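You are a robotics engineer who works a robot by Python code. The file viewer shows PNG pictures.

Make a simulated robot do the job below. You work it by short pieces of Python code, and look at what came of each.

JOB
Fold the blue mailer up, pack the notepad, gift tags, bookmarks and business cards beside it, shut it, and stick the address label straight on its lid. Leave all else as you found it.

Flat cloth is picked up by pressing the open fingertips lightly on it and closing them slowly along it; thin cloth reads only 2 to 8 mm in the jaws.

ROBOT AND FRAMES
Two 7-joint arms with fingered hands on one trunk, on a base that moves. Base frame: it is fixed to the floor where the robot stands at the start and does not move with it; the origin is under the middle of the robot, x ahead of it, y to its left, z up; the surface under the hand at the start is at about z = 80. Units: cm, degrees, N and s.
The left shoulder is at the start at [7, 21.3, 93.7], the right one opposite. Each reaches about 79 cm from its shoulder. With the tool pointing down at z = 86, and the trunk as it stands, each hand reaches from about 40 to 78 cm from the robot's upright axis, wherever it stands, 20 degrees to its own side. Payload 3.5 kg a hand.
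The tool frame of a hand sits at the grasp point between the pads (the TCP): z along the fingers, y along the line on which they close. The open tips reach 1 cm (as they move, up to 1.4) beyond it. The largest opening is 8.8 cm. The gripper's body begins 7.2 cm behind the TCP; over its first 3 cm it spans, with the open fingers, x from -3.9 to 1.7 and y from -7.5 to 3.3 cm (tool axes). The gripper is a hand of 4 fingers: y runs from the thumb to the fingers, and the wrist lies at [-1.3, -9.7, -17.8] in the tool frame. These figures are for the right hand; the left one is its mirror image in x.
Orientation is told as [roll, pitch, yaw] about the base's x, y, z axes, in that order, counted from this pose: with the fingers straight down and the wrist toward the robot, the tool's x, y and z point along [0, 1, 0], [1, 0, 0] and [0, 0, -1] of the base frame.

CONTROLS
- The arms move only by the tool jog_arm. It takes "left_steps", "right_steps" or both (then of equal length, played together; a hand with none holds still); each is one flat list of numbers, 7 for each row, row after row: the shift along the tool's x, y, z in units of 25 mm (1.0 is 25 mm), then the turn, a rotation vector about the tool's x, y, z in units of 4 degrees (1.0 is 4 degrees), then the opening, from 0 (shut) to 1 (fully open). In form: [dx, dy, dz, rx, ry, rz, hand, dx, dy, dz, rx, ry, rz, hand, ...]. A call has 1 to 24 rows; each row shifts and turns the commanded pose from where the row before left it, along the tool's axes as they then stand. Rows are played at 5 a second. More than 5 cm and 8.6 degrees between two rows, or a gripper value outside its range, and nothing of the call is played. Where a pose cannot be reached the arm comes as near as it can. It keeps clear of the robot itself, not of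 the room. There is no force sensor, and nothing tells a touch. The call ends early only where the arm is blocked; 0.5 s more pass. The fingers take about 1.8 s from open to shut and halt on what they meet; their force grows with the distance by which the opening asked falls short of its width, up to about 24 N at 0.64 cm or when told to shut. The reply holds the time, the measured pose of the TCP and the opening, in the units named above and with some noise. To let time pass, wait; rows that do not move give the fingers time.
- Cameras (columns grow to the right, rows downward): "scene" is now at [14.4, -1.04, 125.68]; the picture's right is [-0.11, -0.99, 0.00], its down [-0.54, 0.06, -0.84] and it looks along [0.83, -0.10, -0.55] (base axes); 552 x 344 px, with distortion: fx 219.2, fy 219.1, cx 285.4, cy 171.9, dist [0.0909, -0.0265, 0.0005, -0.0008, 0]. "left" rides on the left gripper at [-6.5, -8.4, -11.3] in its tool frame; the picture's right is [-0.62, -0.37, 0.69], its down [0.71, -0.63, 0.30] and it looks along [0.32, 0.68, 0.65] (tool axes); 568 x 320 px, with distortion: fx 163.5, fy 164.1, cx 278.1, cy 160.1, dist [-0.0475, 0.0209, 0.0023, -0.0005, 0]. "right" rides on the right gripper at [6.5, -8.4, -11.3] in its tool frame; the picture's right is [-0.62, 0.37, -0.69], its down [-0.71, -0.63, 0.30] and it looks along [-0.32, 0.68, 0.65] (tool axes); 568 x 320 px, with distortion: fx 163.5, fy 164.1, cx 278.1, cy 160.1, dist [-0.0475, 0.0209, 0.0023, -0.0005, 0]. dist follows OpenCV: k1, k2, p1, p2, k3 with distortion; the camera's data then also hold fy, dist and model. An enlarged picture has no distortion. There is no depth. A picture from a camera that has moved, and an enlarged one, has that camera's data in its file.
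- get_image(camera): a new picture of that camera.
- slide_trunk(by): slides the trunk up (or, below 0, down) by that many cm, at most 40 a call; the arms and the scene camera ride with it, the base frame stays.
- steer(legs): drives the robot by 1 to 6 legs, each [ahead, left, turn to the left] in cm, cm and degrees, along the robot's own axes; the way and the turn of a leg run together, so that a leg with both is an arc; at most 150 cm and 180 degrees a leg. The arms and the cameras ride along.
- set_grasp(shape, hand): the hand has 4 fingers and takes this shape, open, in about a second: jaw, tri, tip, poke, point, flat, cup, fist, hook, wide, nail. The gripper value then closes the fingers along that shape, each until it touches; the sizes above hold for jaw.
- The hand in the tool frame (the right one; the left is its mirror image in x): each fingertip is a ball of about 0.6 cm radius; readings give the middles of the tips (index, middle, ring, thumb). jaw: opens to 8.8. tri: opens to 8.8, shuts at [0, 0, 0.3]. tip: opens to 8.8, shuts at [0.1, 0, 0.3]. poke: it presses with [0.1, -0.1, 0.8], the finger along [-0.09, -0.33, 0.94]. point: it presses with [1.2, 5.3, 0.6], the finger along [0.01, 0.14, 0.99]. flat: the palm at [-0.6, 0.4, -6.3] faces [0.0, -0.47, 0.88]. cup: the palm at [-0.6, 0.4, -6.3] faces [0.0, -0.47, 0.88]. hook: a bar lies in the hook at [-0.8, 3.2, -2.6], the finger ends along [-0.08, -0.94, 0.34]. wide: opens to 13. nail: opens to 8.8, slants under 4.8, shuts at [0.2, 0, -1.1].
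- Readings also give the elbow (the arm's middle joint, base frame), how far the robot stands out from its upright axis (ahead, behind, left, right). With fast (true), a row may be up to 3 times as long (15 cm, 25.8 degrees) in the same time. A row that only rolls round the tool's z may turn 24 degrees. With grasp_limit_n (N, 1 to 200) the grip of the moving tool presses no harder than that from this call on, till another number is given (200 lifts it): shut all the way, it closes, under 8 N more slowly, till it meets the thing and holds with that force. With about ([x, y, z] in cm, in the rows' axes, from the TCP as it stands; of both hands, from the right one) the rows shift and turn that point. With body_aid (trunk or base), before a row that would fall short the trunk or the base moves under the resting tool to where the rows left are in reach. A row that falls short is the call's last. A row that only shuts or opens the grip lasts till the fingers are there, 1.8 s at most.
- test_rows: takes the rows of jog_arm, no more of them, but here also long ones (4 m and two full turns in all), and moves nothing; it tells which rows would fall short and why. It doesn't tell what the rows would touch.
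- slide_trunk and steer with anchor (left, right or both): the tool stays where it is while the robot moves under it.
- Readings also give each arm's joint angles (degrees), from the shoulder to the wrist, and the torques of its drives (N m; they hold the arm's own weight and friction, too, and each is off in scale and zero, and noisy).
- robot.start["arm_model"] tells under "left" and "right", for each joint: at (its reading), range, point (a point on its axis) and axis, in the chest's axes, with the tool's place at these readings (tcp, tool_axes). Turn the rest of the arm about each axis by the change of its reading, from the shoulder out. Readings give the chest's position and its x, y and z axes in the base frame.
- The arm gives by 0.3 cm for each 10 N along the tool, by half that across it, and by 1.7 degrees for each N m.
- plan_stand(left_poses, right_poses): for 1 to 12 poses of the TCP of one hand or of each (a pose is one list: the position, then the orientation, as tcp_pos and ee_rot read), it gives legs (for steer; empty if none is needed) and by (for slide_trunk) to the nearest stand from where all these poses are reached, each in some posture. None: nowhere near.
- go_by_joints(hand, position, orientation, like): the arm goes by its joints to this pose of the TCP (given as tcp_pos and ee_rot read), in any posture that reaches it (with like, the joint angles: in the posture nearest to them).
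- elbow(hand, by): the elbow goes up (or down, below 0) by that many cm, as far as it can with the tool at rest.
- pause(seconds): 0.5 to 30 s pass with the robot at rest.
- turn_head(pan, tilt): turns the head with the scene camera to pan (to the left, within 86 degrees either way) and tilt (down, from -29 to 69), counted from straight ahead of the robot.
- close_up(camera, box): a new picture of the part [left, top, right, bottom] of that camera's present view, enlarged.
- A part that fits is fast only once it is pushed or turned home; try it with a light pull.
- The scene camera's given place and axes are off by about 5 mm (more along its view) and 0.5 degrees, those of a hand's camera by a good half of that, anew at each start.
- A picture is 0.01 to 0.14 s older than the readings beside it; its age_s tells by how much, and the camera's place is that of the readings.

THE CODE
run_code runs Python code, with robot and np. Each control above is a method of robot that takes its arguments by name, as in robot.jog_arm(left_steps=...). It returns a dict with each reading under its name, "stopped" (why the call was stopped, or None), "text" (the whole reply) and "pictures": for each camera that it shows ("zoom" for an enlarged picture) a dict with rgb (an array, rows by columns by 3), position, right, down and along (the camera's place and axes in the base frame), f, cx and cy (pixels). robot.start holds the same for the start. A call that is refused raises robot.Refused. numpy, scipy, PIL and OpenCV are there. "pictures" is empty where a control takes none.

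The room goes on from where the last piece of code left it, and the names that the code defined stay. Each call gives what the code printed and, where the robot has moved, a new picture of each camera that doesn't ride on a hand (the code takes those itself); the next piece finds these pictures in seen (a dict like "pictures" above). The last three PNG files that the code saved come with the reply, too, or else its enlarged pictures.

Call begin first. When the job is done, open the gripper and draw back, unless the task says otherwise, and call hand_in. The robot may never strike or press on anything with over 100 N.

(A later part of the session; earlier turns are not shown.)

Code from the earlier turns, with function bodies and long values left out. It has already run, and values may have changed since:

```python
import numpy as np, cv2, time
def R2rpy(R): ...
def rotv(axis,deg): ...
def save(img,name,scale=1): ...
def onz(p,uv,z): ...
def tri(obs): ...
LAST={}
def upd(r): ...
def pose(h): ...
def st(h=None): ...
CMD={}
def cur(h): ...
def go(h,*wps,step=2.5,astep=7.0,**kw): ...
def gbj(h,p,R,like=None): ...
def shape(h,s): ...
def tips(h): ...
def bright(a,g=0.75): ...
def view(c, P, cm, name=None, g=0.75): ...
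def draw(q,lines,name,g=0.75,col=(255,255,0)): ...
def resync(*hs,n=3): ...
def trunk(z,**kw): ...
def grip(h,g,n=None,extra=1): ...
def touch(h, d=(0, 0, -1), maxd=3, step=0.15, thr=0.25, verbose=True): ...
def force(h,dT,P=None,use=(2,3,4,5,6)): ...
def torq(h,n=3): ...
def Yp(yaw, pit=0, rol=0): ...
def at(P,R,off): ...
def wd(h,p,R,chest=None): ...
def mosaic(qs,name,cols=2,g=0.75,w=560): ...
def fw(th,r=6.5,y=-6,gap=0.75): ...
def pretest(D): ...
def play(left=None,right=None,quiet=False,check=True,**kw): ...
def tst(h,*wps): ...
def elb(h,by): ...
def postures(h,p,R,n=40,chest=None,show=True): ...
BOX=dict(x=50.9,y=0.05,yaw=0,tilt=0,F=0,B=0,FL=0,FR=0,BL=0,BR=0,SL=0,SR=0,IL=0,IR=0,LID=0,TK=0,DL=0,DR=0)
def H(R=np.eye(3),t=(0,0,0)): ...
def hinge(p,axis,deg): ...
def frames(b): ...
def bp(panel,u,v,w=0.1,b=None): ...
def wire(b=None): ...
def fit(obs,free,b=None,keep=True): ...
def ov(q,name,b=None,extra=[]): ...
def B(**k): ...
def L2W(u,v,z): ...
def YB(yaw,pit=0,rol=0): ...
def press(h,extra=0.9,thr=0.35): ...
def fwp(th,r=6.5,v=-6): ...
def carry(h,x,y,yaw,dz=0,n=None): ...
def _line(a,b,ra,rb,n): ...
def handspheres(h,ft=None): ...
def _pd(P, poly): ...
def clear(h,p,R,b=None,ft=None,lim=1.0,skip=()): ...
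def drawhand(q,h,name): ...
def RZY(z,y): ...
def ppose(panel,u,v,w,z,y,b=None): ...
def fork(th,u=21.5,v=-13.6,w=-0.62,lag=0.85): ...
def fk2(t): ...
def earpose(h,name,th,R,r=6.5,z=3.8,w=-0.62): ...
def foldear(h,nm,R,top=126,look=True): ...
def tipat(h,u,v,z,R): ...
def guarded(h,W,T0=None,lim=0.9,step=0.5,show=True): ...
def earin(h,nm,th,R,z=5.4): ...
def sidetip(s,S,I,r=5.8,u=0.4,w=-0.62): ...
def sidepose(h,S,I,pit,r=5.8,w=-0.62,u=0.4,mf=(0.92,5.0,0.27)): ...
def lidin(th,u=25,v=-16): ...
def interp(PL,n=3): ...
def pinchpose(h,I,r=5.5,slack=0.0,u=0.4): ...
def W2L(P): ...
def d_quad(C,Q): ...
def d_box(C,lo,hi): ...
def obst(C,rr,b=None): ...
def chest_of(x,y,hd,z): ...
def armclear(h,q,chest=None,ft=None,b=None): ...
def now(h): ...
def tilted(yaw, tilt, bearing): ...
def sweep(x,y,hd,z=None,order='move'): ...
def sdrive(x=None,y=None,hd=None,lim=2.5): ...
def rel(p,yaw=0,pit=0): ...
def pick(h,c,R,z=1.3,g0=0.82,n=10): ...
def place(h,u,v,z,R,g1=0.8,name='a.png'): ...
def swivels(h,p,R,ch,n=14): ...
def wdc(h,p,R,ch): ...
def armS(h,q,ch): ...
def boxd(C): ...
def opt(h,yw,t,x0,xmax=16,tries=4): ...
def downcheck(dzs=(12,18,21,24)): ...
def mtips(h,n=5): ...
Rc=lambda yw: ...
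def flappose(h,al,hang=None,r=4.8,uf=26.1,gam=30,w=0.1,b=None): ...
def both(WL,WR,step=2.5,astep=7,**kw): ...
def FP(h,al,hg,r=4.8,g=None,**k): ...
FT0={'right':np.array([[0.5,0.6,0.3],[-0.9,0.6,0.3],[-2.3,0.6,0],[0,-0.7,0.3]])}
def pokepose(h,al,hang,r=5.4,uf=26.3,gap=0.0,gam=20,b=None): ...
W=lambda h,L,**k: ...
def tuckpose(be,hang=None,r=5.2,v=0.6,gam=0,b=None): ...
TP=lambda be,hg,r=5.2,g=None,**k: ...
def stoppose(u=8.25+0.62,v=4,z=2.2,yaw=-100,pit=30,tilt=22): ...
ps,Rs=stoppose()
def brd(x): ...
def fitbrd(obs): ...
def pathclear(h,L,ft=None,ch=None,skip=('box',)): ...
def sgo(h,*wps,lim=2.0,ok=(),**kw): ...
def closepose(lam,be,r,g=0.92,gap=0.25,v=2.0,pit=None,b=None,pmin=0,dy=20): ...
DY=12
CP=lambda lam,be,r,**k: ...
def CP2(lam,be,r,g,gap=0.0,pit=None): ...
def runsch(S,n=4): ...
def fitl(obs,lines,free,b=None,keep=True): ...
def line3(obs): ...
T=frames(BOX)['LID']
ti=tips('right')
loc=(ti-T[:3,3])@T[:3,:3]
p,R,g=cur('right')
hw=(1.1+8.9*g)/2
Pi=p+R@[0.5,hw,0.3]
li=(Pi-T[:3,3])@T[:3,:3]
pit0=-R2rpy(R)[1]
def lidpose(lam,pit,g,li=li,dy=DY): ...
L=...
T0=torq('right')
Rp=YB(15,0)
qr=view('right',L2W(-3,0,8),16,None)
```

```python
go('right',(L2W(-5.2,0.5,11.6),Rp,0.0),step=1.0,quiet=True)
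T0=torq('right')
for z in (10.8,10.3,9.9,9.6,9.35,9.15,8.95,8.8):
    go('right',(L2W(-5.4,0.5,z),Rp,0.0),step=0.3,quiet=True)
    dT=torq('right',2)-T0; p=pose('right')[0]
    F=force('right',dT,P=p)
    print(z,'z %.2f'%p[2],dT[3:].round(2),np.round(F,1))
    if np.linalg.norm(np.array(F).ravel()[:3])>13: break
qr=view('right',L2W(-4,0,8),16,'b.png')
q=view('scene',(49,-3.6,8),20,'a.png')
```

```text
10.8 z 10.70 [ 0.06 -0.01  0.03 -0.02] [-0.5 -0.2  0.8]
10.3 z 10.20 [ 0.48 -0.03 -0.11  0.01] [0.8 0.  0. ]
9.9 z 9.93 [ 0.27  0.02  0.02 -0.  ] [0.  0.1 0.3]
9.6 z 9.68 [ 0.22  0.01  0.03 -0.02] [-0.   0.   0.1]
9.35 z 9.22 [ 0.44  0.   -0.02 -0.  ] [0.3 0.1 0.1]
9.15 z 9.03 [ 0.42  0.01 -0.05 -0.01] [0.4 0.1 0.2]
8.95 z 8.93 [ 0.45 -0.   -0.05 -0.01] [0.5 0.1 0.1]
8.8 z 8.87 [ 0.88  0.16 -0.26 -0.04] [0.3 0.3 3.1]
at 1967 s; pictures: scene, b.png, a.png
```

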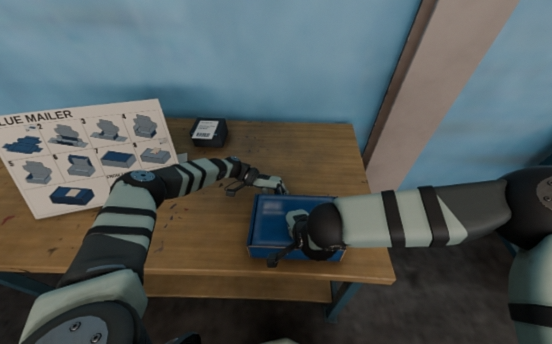

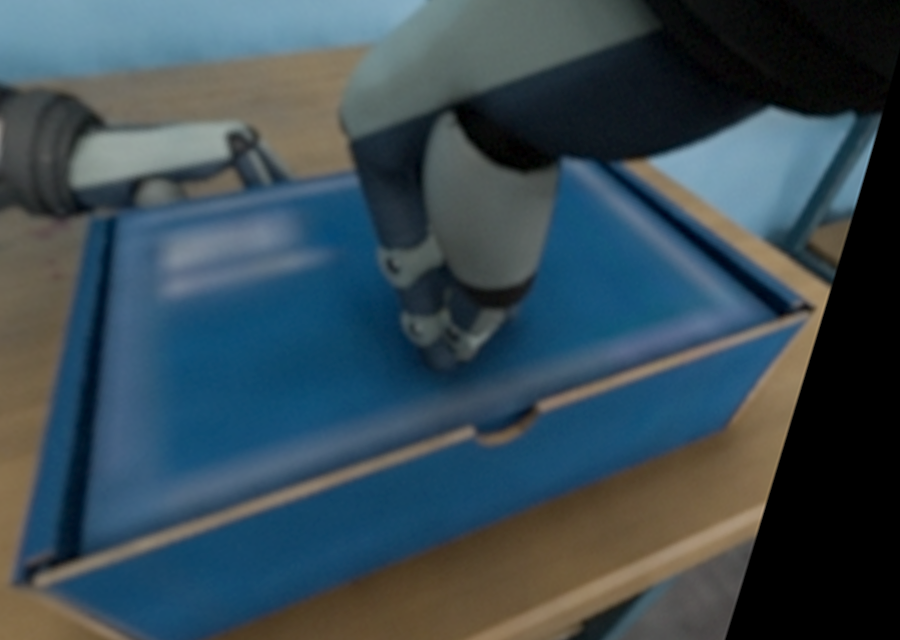

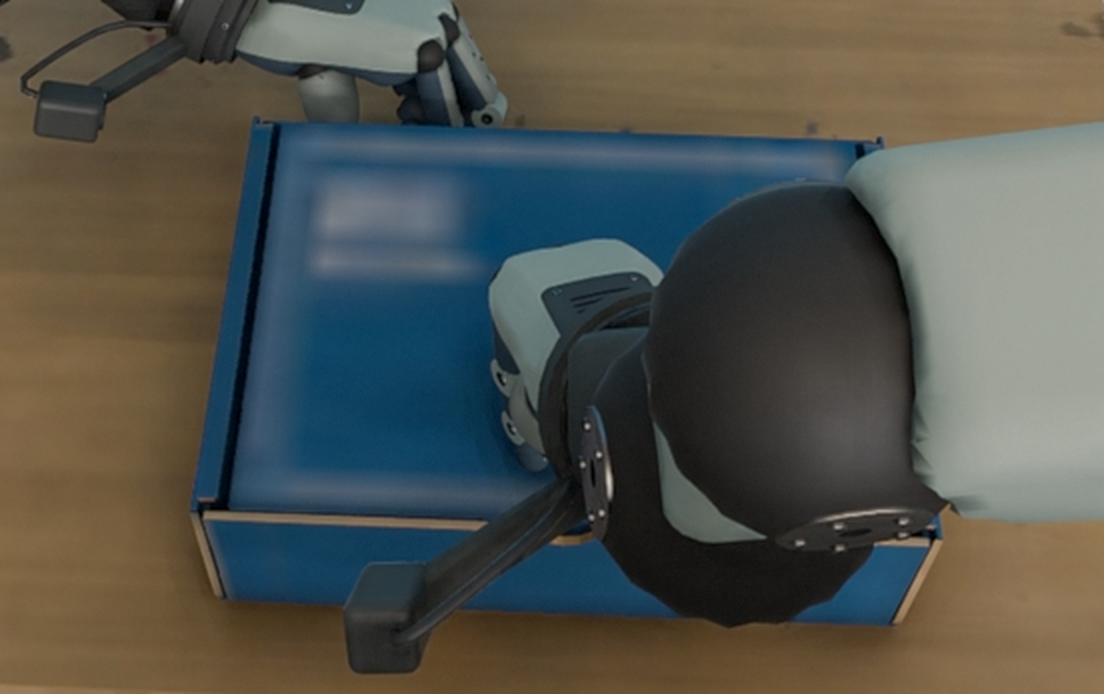

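```python
go('right',(L2W(-5.4,0.5,8.6),Rp,0.0),step=0.3,quiet=True)
dT=torq('right',2)-T0; p=pose('right')[0]; print(p,force('right',dT,P=p).round(1))
go('right',(L2W(-5.4,0.5,12),Rp,0.0),step=0.7,quiet=True)
go('right',(L2W(-10,-16,18),YB(25,0),0.0),quiet=True)
upd(robot.pause(seconds=3))
qr=view('right',L2W(0,0,8),18,'b.png')
q=view('scene',(50,-3.6,6),20,'a.png')
ql=view('left',L2W(4,11,8),8,None); save(bright(ql['rgb'],0.55),'c.png')
```

```text
[45.41 -3.61  8.7 ] [ 1.4 -1.3  5.1]
at 1985 s; pictures: scene, b.png, a.png, c.png
```

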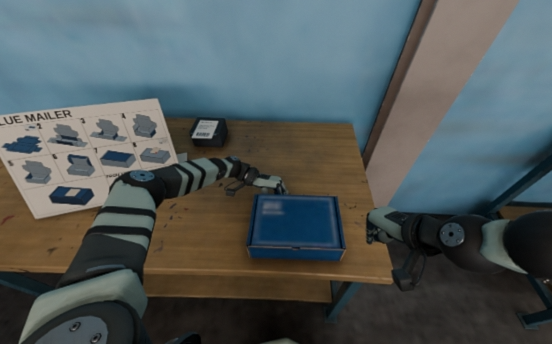

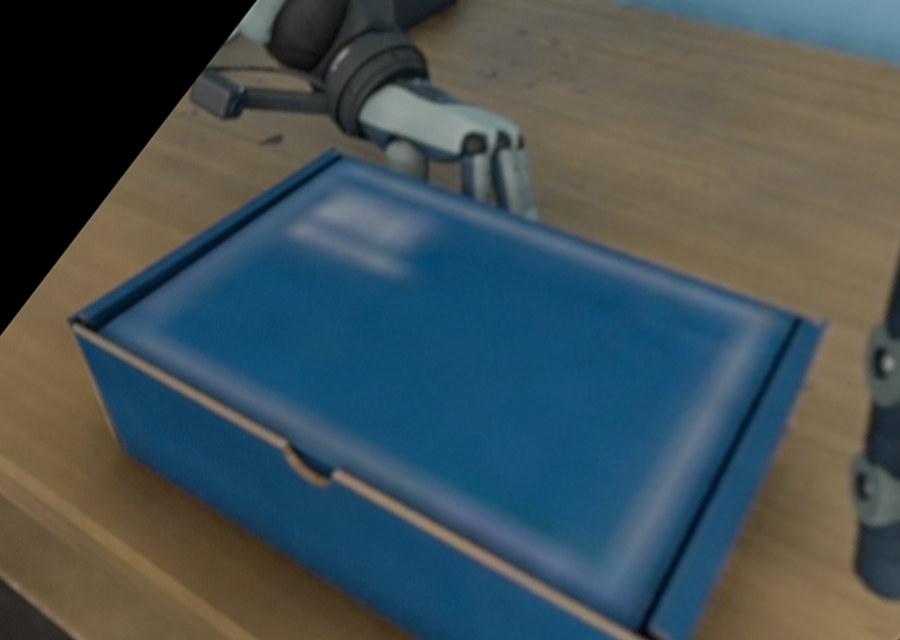

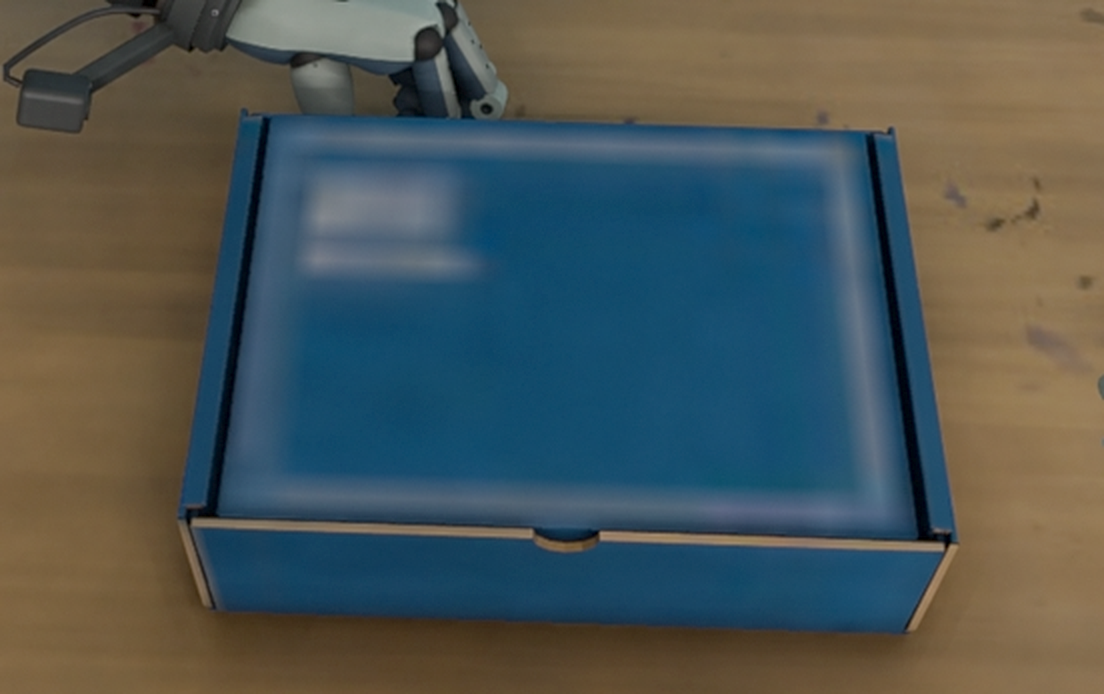

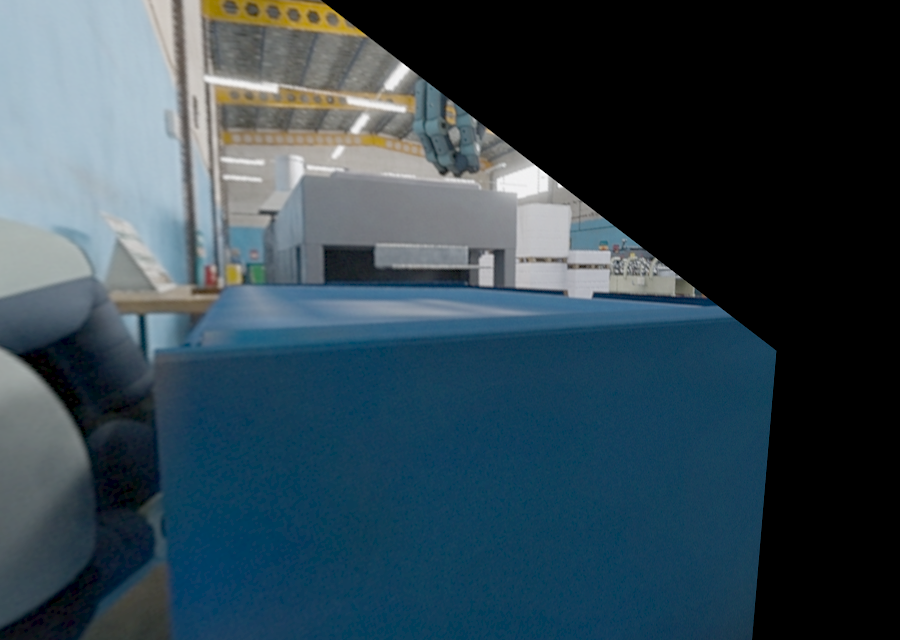

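```python
BOX.update(LID=90,TK=90,DL=90,DR=90)
fit([(q,'SL',-8.2,20.4,(179,517)),(q,'SR',-8.2,-20.4,(958,543)),(q,'SL',8.2,20.4,(240,117)),(q,'SR',8.2,-20.4,(896,136)),(q,'base',-8.2,12.6,(204,606)),(q,'base',-8.2,-12.6,(914,632))],['x','y','yaw'])
sgo('left',(ps+[2.5,1,0.5],Rs,None),(ps+[4,3,4],Rs,None),(ps+[2,2,14],Rs,None),lim=1.5,ok=('hand:table',))
sgo('left',((54,10,22),Yp(-50,10),None),((47,18,22),Yp(-25,0),None))
now('left')
LP=np.array([86.4,33.65,7.45])
def palmup(yaw,pit=0,rol=0):
    # tool z level toward yaw (pit>0: tips lower), thumb on top
    z=np.array([np.cos(np.radians(pit)),0,-np.sin(np.radians(pit))]); y=np.array([-np.sin(np.radians(pit)),0,-np.cos(np.radians(pit))])
    return rotv([0,0,1],yaw)@rotv([1,0,0],rol)@RZY(z,y)
for chh in ((14,26,20,36),(14,22,35,40),(10,30,15,30)):
    ch=chest_of(*chh); R=palmup(20); print(chh,round(wdc('right',LP,R,ch),1))
    for qq,m,e in postures('right',LP,R,n=24,chest=ch,show=False): print('    ',qq.round(0),'m %.0f'%m,e.round(0),armclear('right',qq,ch,ft=FT0['right']))
```

```text
{'x': 50.65, 'y': -4.0, 'yaw': 1.29} res [3.9 5.3 6.3 5.4 6.7 5.5]
path {'hand:table': 2.0}
left at [61.55  2.53 16.17] err [ 0.06  0.16 -0.16] aerr 0.2 w 0.0 J [95.4, 53.2, 66.2, 69.8, 9.0, -70.8, -89.6] T [-1.14, -0.79, -0.36, 0.07]
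path {}
Traceback (most recent call last):
  File "code197", line 4, in <module>
    sgo('left',((54,10,22),Yp(-50,10),None),((47,18,22),Yp(-25,0),None))
    ~~~^^^^^^^^^^^^^^^^^^^^^^^^^^^^^^^^^^^^^^^^^^^^^^^^^^^^^^^^^^^^^^^^^
  File "code181", line 14, in sgo
    return go(h,*wps,**kw)
RuntimeError: NOT MOVED: left hand would fall short: row 13 (row 13: joint 4, 5 at its end (1 is at the shoulder); short by 2.1 cm and 5.0 degrees; the last pose is in reach with the trunk moved by -5.0 cm; with body_aid the robot looks for a place from which the rows are in reach) (of 13)
at 1990 s; pictures: scene
```

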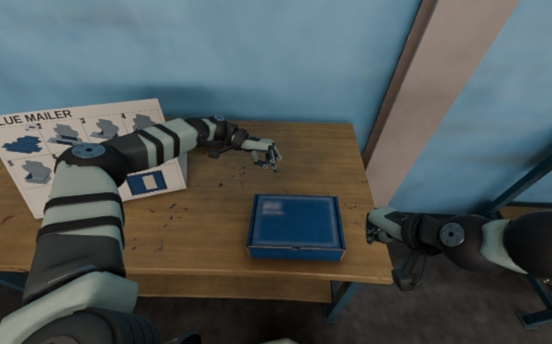

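```python
sgo('left',((54,10,20),Yp(-50,10),None),((48,24,18),Yp(-45,0),None))
now('left')
LP=np.array([86.4,33.65,7.45])
def palmup(yaw,pit=0,rol=0):
    z=np.array([np.cos(np.radians(pit)),0,-np.sin(np.radians(pit))]); y=np.array([-np.sin(np.radians(pit)),0,-np.cos(np.radians(pit))])
    return rotv([0,0,1],yaw)@rotv([1,0,0],rol)@RZY(z,y)
for chh in ((14,26,20,36),(14,22,35,40),(10,30,15,30)):
    ch=chest_of(*chh); R=palmup(20); print(chh,round(wdc('right',LP,R,ch),1))
    for qq,m,e in postures('right',LP,R,n=24,chest=ch,show=False): print('    ',qq.round(0),'m %.0f'%m,e.round(0),armclear('right',qq,ch,ft=FT0['right']))
q=view('scene',(90,33.6,7),12,'a.png')
```

```text
path {}
left at [48.03 24.11 17.89] err [ 0.03  0.11 -0.11] aerr 0.4 w 0.0 J [127.0, 106.6, 85.3, 131.2, 82.2, -13.2, -87.4] T [-1.15, -0.79, 0.05, -0.03]
left arm/hand clearance {} {}
(14, 26, 20, 36) 50.0
     [ 44.  24. 135.  75.  15.  51.  61.] m 12 [51.  6. 17.] ({'board': 5.3, 'table': 11.9, 'box': 3.9}, {'board': 3.3, 'disp': 0.3, 'label': -0.5, 'table': 4.0})
     [ 52.  28. 121.  75.  20.  48.  78.] m 26 [53.  5. 21.] ({'board': 5.3, 'box': 6.8}, {'board': 3.3, 'disp': 0.3, 'label': -0.5, 'table': 3.9})
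     [ 78.  30.  79.  74.  24.  38. 116.] m 53 [57.  6. 30.] ({'board': 5.3}, {'board': 3.3, 'disp': 0.3, 'label': -0.5, 'table': 4.0})
     [ 88.  25.  60.  74.  23.  34. 132.] m 40 [57.  8. 34.] ({'board': 5.3}, {'board': 3.3, 'disp': 0.3, 'label': -0.5, 'table': 4.0})
     [ 96.  19.  44.  75.  20.  30. 146.] m 26 [57. 11. 37.] ({'board': 5.3}, {'board': 3.3, 'disp': 0.3, 'label': -0.5, 'table': 4.0})
     [ 103.  -22.  -20.   76.   -3.   22. -152.] m 1 [50. 27. 40.] ({'board': 5.3}, {'board': 3.3, 'disp': 0.3, 'label': -0.5, 'table': 4.0})
     [ 105.  -12.   -5.   76.    3.   22. -166.] m 6 [53. 24. 41.] ({'board': 5.3}, {'board': 3.3, 'disp': 0.3, 'label': -0.5, 'table': 4.0})
(14, 22, 35, 40) 48.3
     [  31.  -21. -145.   81.  -18.   43.  -45.] m 2 [40. 26. 17.] ({'board': 5.3, 'table': 11.8}, {'board': 3.3, 'disp': 0.3, 'label': -0.5, 'table': 4.0})
     [ 31.  35. 142.  82.   7.  52.  62.] m 5 [53.  4. 20.] ({'board': 5.3, 'box': 6.1}, {'board': 3.3, 'disp': 0.3, 'label': -0.5, 'table': 4.0})
     [ 48.  44. 114.  81.  14.  49.  90.] m 33 [57.  3. 26.] ({'board': 5.3, 'box': 10.3}, {'board': 3.3, 'disp': 0.3, 'label': -0.5, 'table': 4.0})
     [ 73.  45.  76.  81.  18.  44. 120.] m 52 [60.  6. 33.] ({'board': 5.3}, {'board': 3.3, 'disp': 0.3, 'label': -0.5, 'table': 4.0})
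     [ 90.  37.  47.  81.  18.  40. 142.] m 30 [61. 10. 38.] ({'board': 5.3}, {'board': 3.3, 'disp': 0.3, 'label': -0.5, 'table': 4.0})
     [  92.  -22.  -39.   82.   -3.   30. -130.] m 1 [50. 32. 39.] ({'board': 5.3}, {'board': 3.3, 'disp': 0.3, 'label': -0.5, 'table': 4.0})
     [ 100.   -8.  -17.   82.    4.   30. -152.] m 15 [54. 28. 42.] ({'board': 5.3}, {'board': 3.3, 'disp': 0.3, 'label': -0.5, 'table': 4.0})
     [ 102.    6.    1.   81.   10.   32. -171.] m 1 [58. 23. 43.] ({'board': 5.3}, {'board': 3.3, 'disp': 0.3, 'label': -0.5, 'table': 4.0})
(10, 30, 15, 30) 51.9
     [ 52.  18. 144.  66.  26.  49.  56.] m 3 [47. 10. 14.] ({'board': 5.3, 'table': 8.7, 'box': 1.1}, {'board': 3.3, 'disp': 0.3, 'label': -0.5, 'table': 4.0})
     [ 63.  25. 122.  65.  32.  41.  80.] m 25 [49.  8. 19.] ({'board': 5.3, 'box': 5.3}, {'board': 3.3, 'disp': 0.3, 'label': -0.5, 'table': 3.9})
     [ 83.  26.  83.  66.  30.  28. 111.] m 49 [51.  8. 26.] ({'board': 5.3, 'box': 11.5}, {'board': 3.3, 'disp': 0.3, 'label': -0.5, 'table': 3.9})
     [ 94.  22.  61.  66.  26.  21. 129.] m 43 [52. 10. 31.] ({'board': 5.3}, {'board': 3.3, 'disp': 0.3, 'label': -0.5, 'table': 4.0})
     [101.  17.  45.  67.  20.  17. 142.] m 30 [52. 12. 33.] ({'board': 5.3}, {'board': 3.3, 'disp': 0.3, 'label': -0.5, 'table': 4.0})
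     [ 106.  -21.  -27.   68.  -14.   14. -154.] m 2 [46. 27. 35.] ({'board': 5.3}, {'board': 3.3, 'disp': 0.3, 'label': -0.5, 'table': 4.0})
     [ 109.  -11.   -8.   68.   -5.   12. -170.] m 2 [48. 24. 37.] ({'board': 5.3}, {'board': 3.3, 'disp': 0.3, 'label': -0.5, 'table': 3.9})
at 1999 s; pictures: scene, a.png
```

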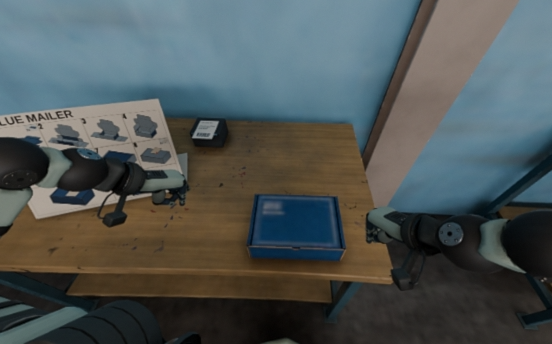

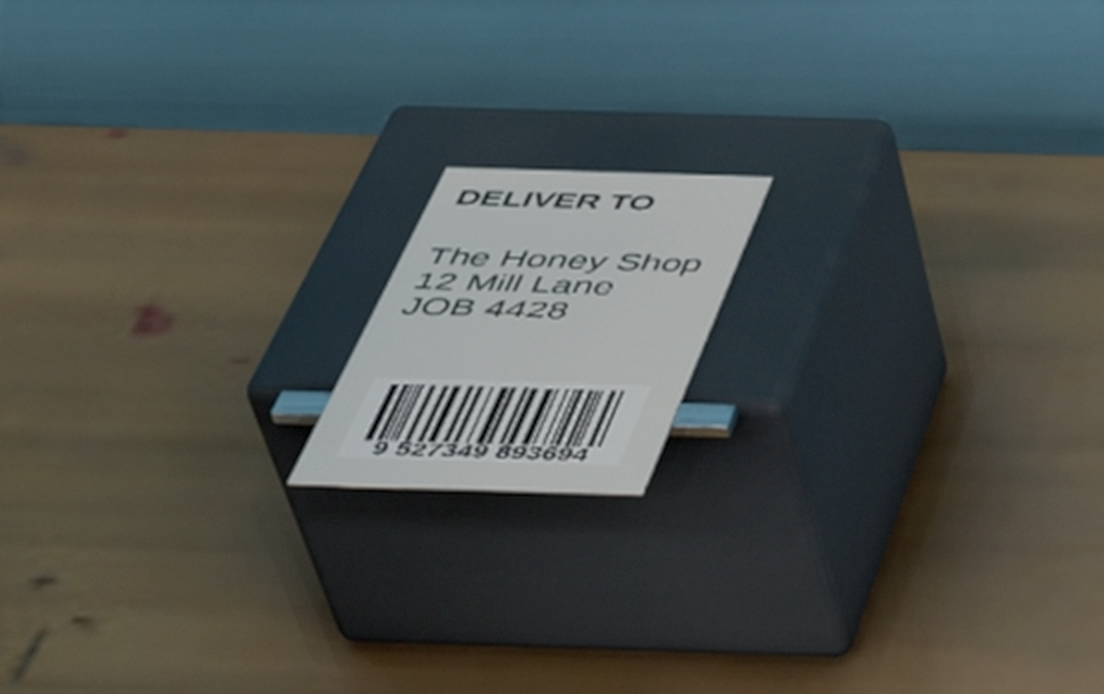

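```python
qL=q
print(onz(qL,[(445,167),(773,178),(644,495),(286,484),(271,413),(732,423)],7.45).round(2))
trunk(37)
sdrive(x=-22,y=26); sdrive(hd=20)
upd(robot.turn_head(pan=-10,tilt=35))
shape('right','tri'); grip('right',0.3,extra=3)
R=palmup(20); P=np.array([40,22,20.])
print(wd('right',P,R)); ps_=postures('right',P,R,n=20)
st()
```

```text
[[95.94 37.64  7.45]
 [95.98 29.95  7.45]
 [84.55 29.75  7.45]
 [84.44 37.44  7.45]
 [86.78 38.58  7.45]
 [87.06 28.53  7.45]]
sweep {}
base [-21.63  26.37 -17.2 ] None
sweep {}
base [-21.69  26.58  19.7 ] None
right w 2.66
32.53440964812514
[  31.  -21. -140.  121.   78.   90.   33.] m 2 elb [ 4. 23. 14.]
[ 48.  51. 143. 121.  75.  54. 125.] m 4 elb [15. -6. 26.]
[ 90.  61.  87. 123.  54.  46. 137.] m 21 elb [16. -8. 37.]
[117.  54.  51. 123.  40.  43. 145.] m 21 elb [17. -6. 44.]
[135.  34.  20. 124.  19.  39. 157.] m 15 elb [16.  1. 53.]
left [-2.65 73.02 21.74] [-0.3 -0.1 -8.2] poke w 0.0 J [127.3, 106.4, 85.3, 131.2, 82.6, -13.3, -87.2] elb [-36.  75.  33.]
right [18.31 33.26 21.71] [ 0.  -0.1 62.9] tri w 2.66 J [120.0, 43.1, 77.3, 135.5, 56.3, 8.0, -38.7] elb [18. -1. 48.]
t 2022.3 base [-21.69  26.58  19.7 ] chest [-21.3  26.6  37.1] stopped None
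at 2022 s; pictures: scene
```

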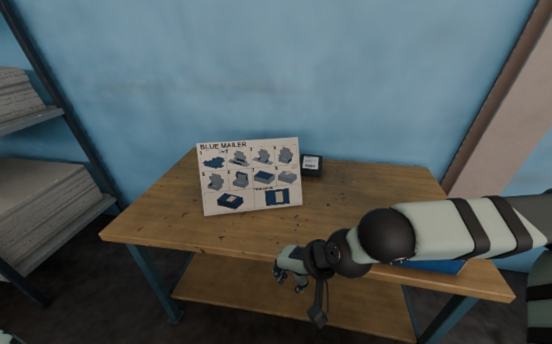

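```python
gbj('right',(38,22,23),palmup(20),like=[90,61,87,123,54,46,137]); resync('right')
sgo('right',((45,22,20),None,None))
print(sweep(14,26,20))
q=view('scene',pose('right')[0],20,'a.png')
```

```text
code200:1: UserWarning: Gimbal lock detected. Setting third angle to zero since it is not possible to uniquely determine all angles.
  gbj('right',(38,22,23),palmup(20),like=[90,61,87,123,54,46,137]); resync('right')
<string>:55: UserWarning: Gimbal lock detected. Setting third angle to zero since it is not possible to uniquely determine all angles.
right [37.9  22.07 22.97] [160.  90.   0.] tri w 2.66 J [100.3, 59.3, 83.8, 128.8, 65.7, 42.9, 150.7] elb [16. -8. 40.]
t 2026.6 base [-21.69  26.58  19.7 ] chest [-21.4  26.5  36.6] stopped None
path {}
right at [45.02 21.95 19.89] err [ 0.02 -0.05 -0.11] aerr 0.1 w 2.66 J [92.6, 58.7, 83.2, 111.5, 45.9, 39.6, 127.5] T [-0.8, -0.61, 0.29, 0.05]
{}
at 2030 s; pictures: scene, a.png
```

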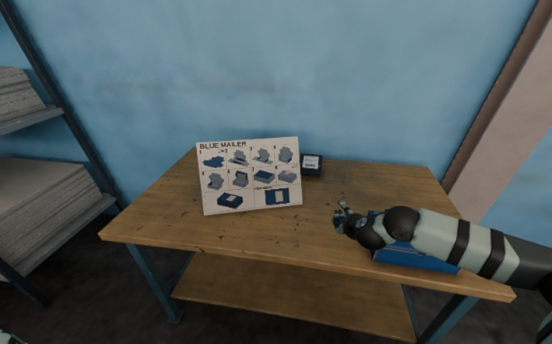

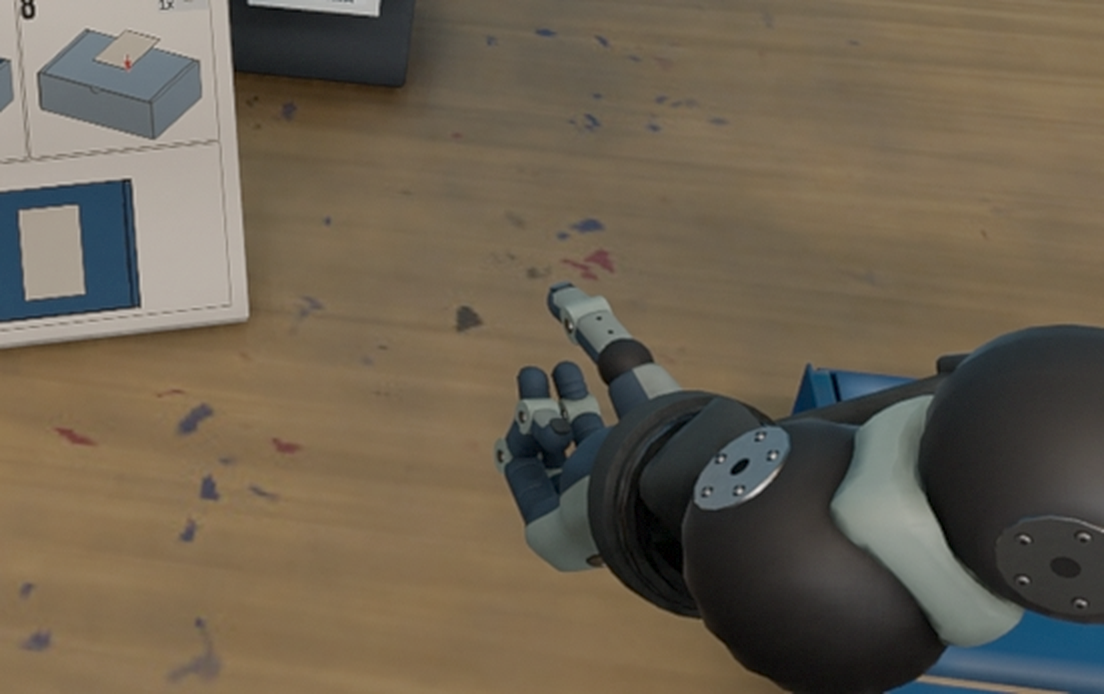

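```python
import warnings; warnings.filterwarnings('ignore')
sdrive(x=13,y=25.5)
upd(robot.turn_head(pan=-14,tilt=42))
R=palmup(22); zt=R[:,2]
LP=np.array([85.6,33.4,7.45])
sgo('right',(LP-zt*8+[0,-2,5],R,None),(LP-zt*6+[0,0,0.3],R,None),ok=('hand:table',))
now('right'); st('right')
qr=view('right',(88,33.6,7.4),9,'a.png')
q=view('scene',(87,33,7.4),12,'b.png')
```

```text
sweep {}
base [12.87 25.54 19.7 ] None
path {'hand:label': 3.7, 'hand:board': 4.5, 'hand:table': 3.8}
right at [80.   31.19  7.8 ] err [-0.04  0.04  0.05] aerr 0.3 w 2.66 J [79.7, 37.5, 73.8, 92.0, 22.8, 45.2, 119.2] T [0.4, -0.62, 0.11, -0.07]
right arm/hand clearance {'board': 10.9} {'board': 4.5, 'label': 3.8, 'table': 4.1}
right [80.   31.19  7.8 ] [-35.   89.8 167.2] tri w 2.66 J [79.7, 37.5, 73.8, 92.0, 22.8, 45.2, 119.2] elb [55.  1. 32.]
t 2037.7 base [12.87 25.55 19.7 ] chest [13.  25.5 36.7] stopped None
at 2038 s; pictures: scene, a.png, b.png
```

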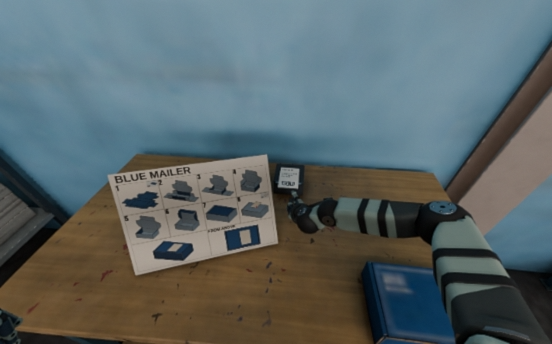

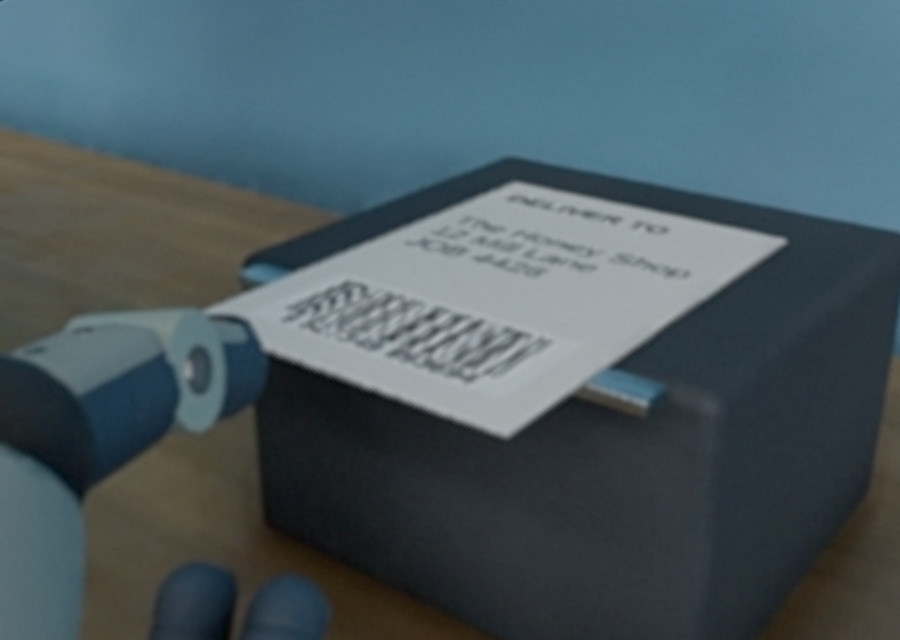

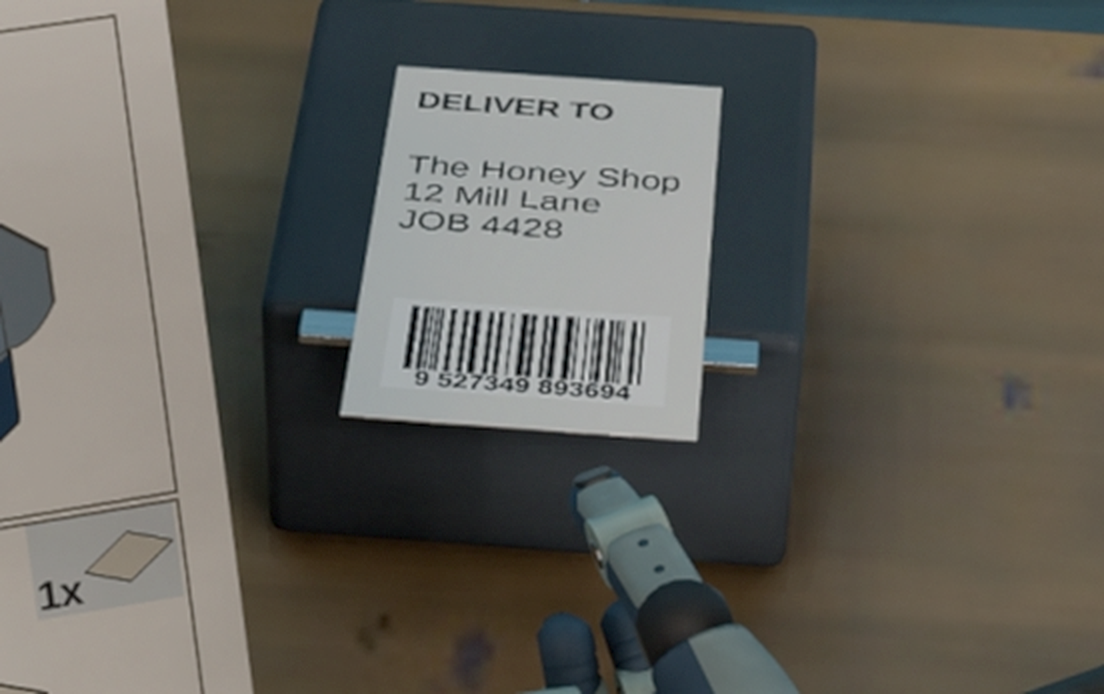

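```python
O={'NR':[(qr,(508,438)),(q,(697,440)),(qL,(644,495))],'NL':[(qr,(203,312)),(q,(339,415)),(qL,(286,484))],'FL':[(qr,(513,181)),(q,(398,66)),(qL,(445,167))],'FR':[(qr,(789,241)),(q,(722,87)),(qL,(773,178))],'barR':[(qr,(650,399)),(q,(758,366)),(qL,(732,425))],'barL':[(qr,(243,270)),(q,(300,336)),(qL,(271,413))]}
LC={}
for k,o in O.items(): X,e=tri(o); LC[k]=X; print(k,X.round(2),e)
print(np.linalg.norm(LC['NR']-LC['FR']),np.linalg.norm(LC['NR']-LC['NL']))
T=tips('right'); print(T.round(2)); draw(qr,[[t] for t in T],'a.png')
```

```text
NR [84.36 29.66  7.66] [0.07, 0.04, 0.04]
NL [84.56 37.35  7.51] [0.31, 0.16, 0.17]
FL [95.55 37.42  7.75] [0.04, 0.02, 0.03]
FR [95.71 29.82  7.7 ] [0.05, 0.03, 0.04]
barR [86.71 28.45  7.72] [0.1, 0.09, 0.08]
barL [86.76 38.48  7.54] [0.19, 0.12, 0.08]
11.343205038007323 7.693586937841836
[[80.61 30.69  5.89]
 [80.   31.99  5.85]
 [74.96 31.36  8.43]
 [80.17 31.26  9.8 ]]
at 2038 s; pictures: a.png
```

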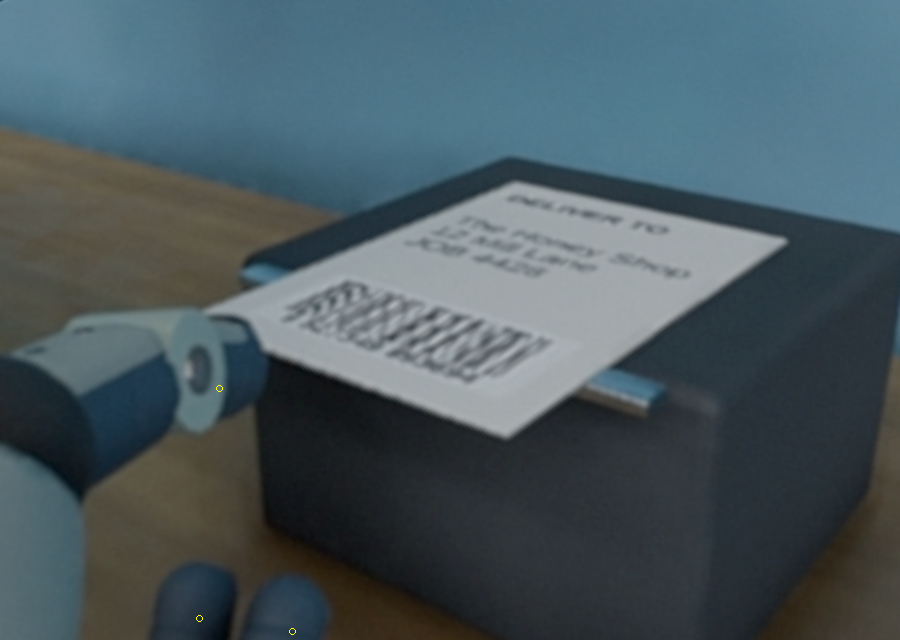

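```python
R=palmup(18); zt=R[:,2]
LP=np.array([85.55,33.55,7.68])-zt*0.3
sgo('right',(LP-zt*3.5,R,0.25),ok=('hand:table','hand:label'),step=1.0)
e=mtips('right',2)[1]-CMD['right'][0]; print(e.round(2))
go('right',(LP-e,R,0.25),step=0.6)
T,P=mtips('right',2); print(T.round(2),P.round(2)); now('right')
qr=view('right',(86,33.6,7.4),6,'a.png')
q=view('scene',(87,33,7.4),9,'b.png')
```

```text
path {'hand:board': 3.4, 'hand:disp': 4.7, 'hand:label': 2.0, 'hand:table': 3.8}
right at [81.72 32.52  7.72] err [-0.22  0.14  0.04] aerr 0.4 w 2.18 J [78.6, 31.9, 76.7, 84.5, 27.2, 46.0, 122.7] T [0.36, -0.54, 0.19, -0.05]
[-0.21  0.14  0.05]
right at [85.28 33.34  7.74] err [-0.19  0.02  0.11] aerr 0.4 w 2.3 J [78.8, 27.8, 76.7, 73.4, 25.6, 39.2, 119.7] T [-0.01, -0.56, 0.19, 0.02]
[[85.72 32.71  6.06]
 [85.3  34.14  6.11]
 [80.28 33.86  8.37]
 [85.53 33.42  9.54]] [85.29 33.34  7.74]
right arm/hand clearance {'board': 5.8} {'board': 3.1, 'disp': 1.5, 'label': 0.2, 'table': 3.9}
at 2043 s; pictures: scene, a.png, b.png
```

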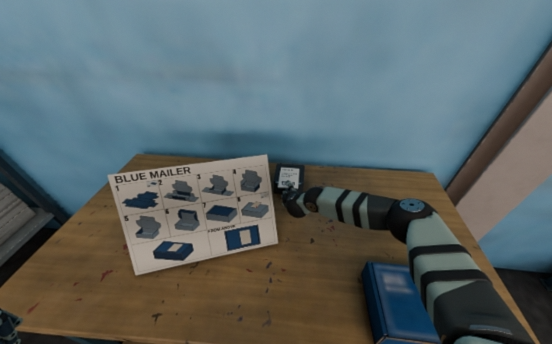

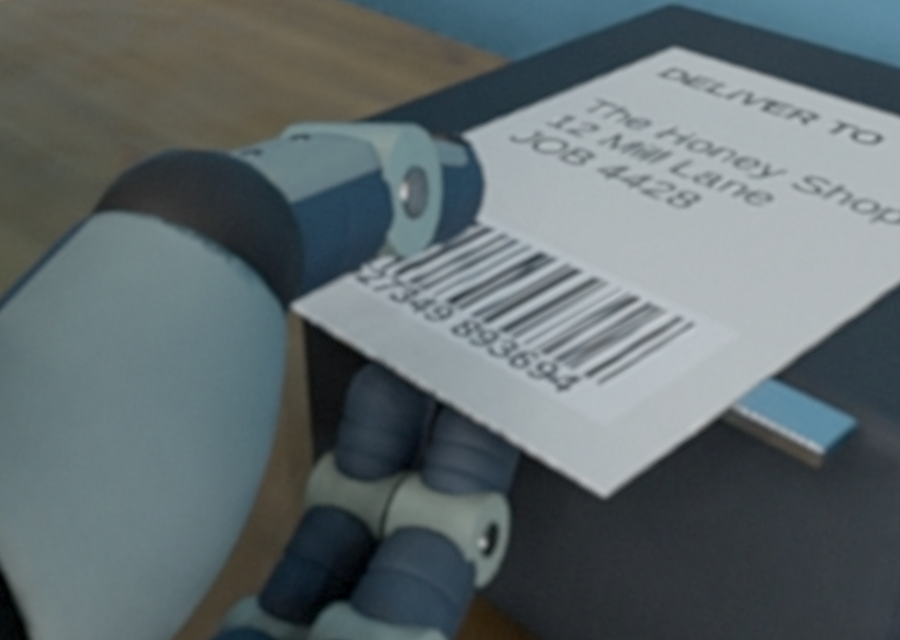

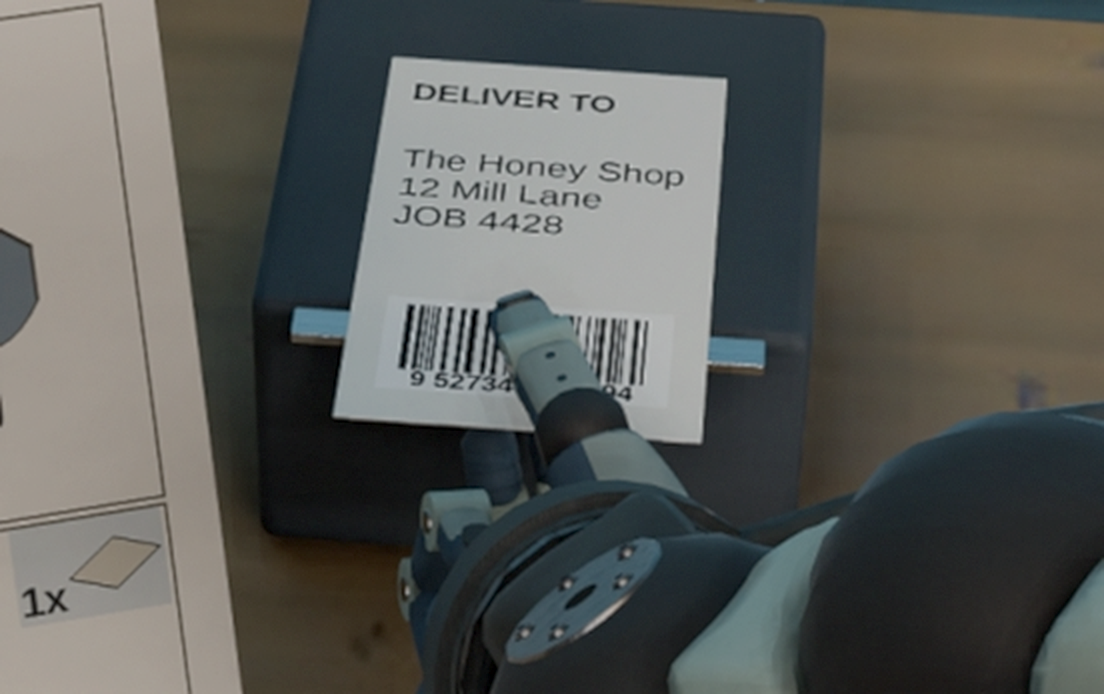

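```python
p=cur('right')[0]+[0.12,0.1,-0.08]
play(right=[(p,R,g) for g in (0.25,0.2,0.16,0.12,0.08,0.05,0.02,0.0,0.0)],grasp_limit_n=15)
T,P=mtips('right',2); print(T.round(2),P.round(2),LAST['right_fingertips'])
T0=torq('right')
qr=view('right',(88,33.6,7.4),8,'a.png')
q=view('scene',(89,33,7.4),10,'b.png')
```

```text
right at [85.59 33.35  7.66] err [-0.   -0.07  0.11] aerr 0.5 w 0.39 J [78.8, 27.4, 76.7, 72.6, 25.4, 38.8, 119.5] T [-0.26, -0.27, -0.01, 0.07]
[[85.98 32.83  7.04]
 [85.54 34.06  7.13]
 [79.69 33.68  8.12]
 [85.69 33.39  7.93]] [85.59 33.36  7.67] [[0.62, 0.63, 0.21], [-0.68, 0.54, 0.17], [-2.15, -0.42, -5.51], [0.0, -0.26, 0.1]]
at 2050 s; pictures: scene, a.png, b.png
```

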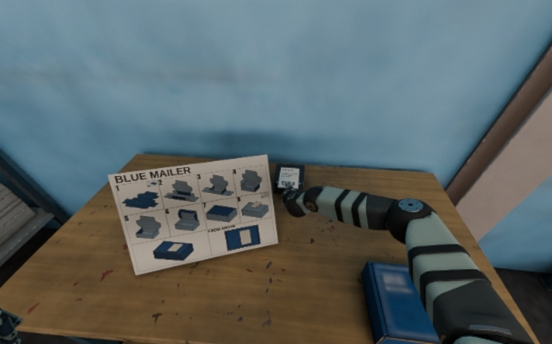

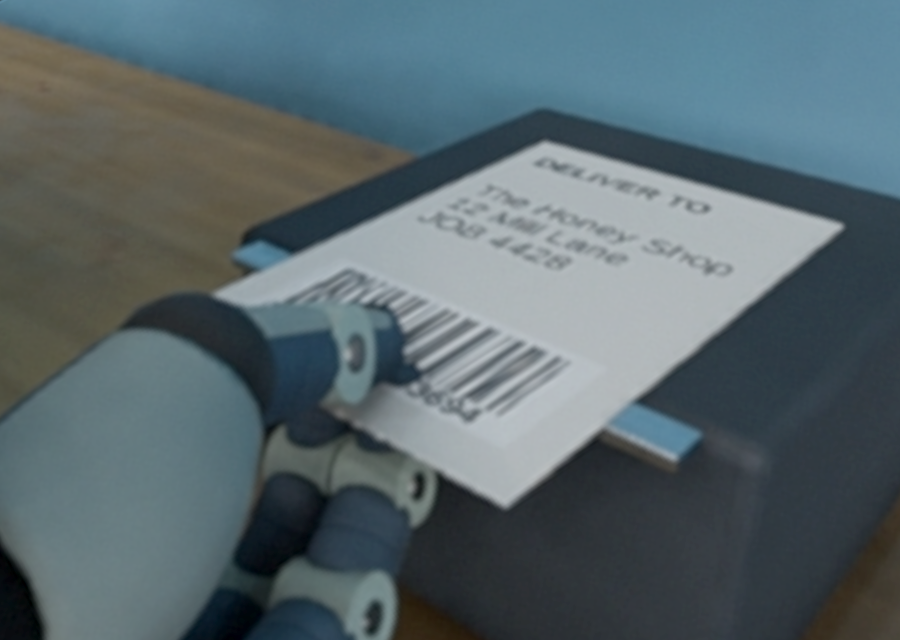

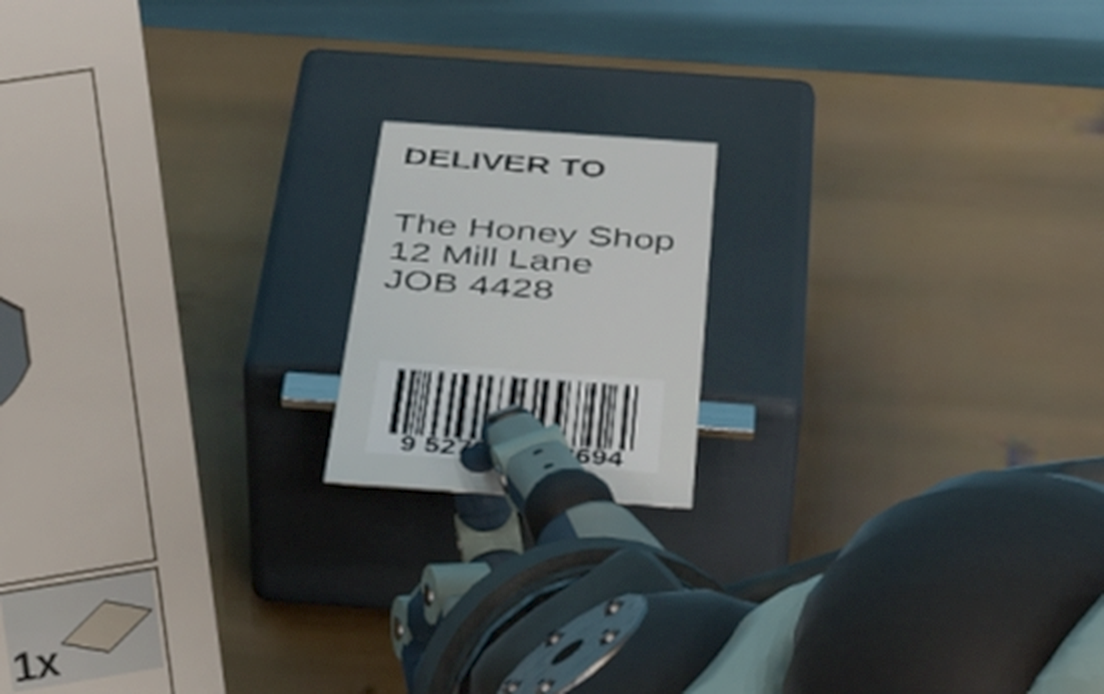

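```python
p0=cur('right')[0]
for dz in (0.4,0.8):
    play(right=[(p0+[0,0,dz-0.2],R,0),(p0+[0,0,dz],R,0)],quiet=True)
    dT=torq('right',2)-T0; print(dz,pose('right')[0].round(2),dT[3:].round(2),force('right',dT,P=pose('right')[0]).round(1),LAST['right_grip_width'])
qr=view('right',(88,33.6,7.8),8,'a.png')
q=view('scene',(89,33,7.4),10,'b.png')
```

```text
0.4 [85.47 33.53  7.97] [-0.25 -0.3   0.18 -0.06] [-0.6 -0.2 -1.6] 0.38
0.8 [85.45 33.47  8.29] [-0.18 -0.34  0.19 -0.08] [-0.4 -0.2 -2. ] 0.4
at 2053 s; pictures: scene, a.png, b.png
```

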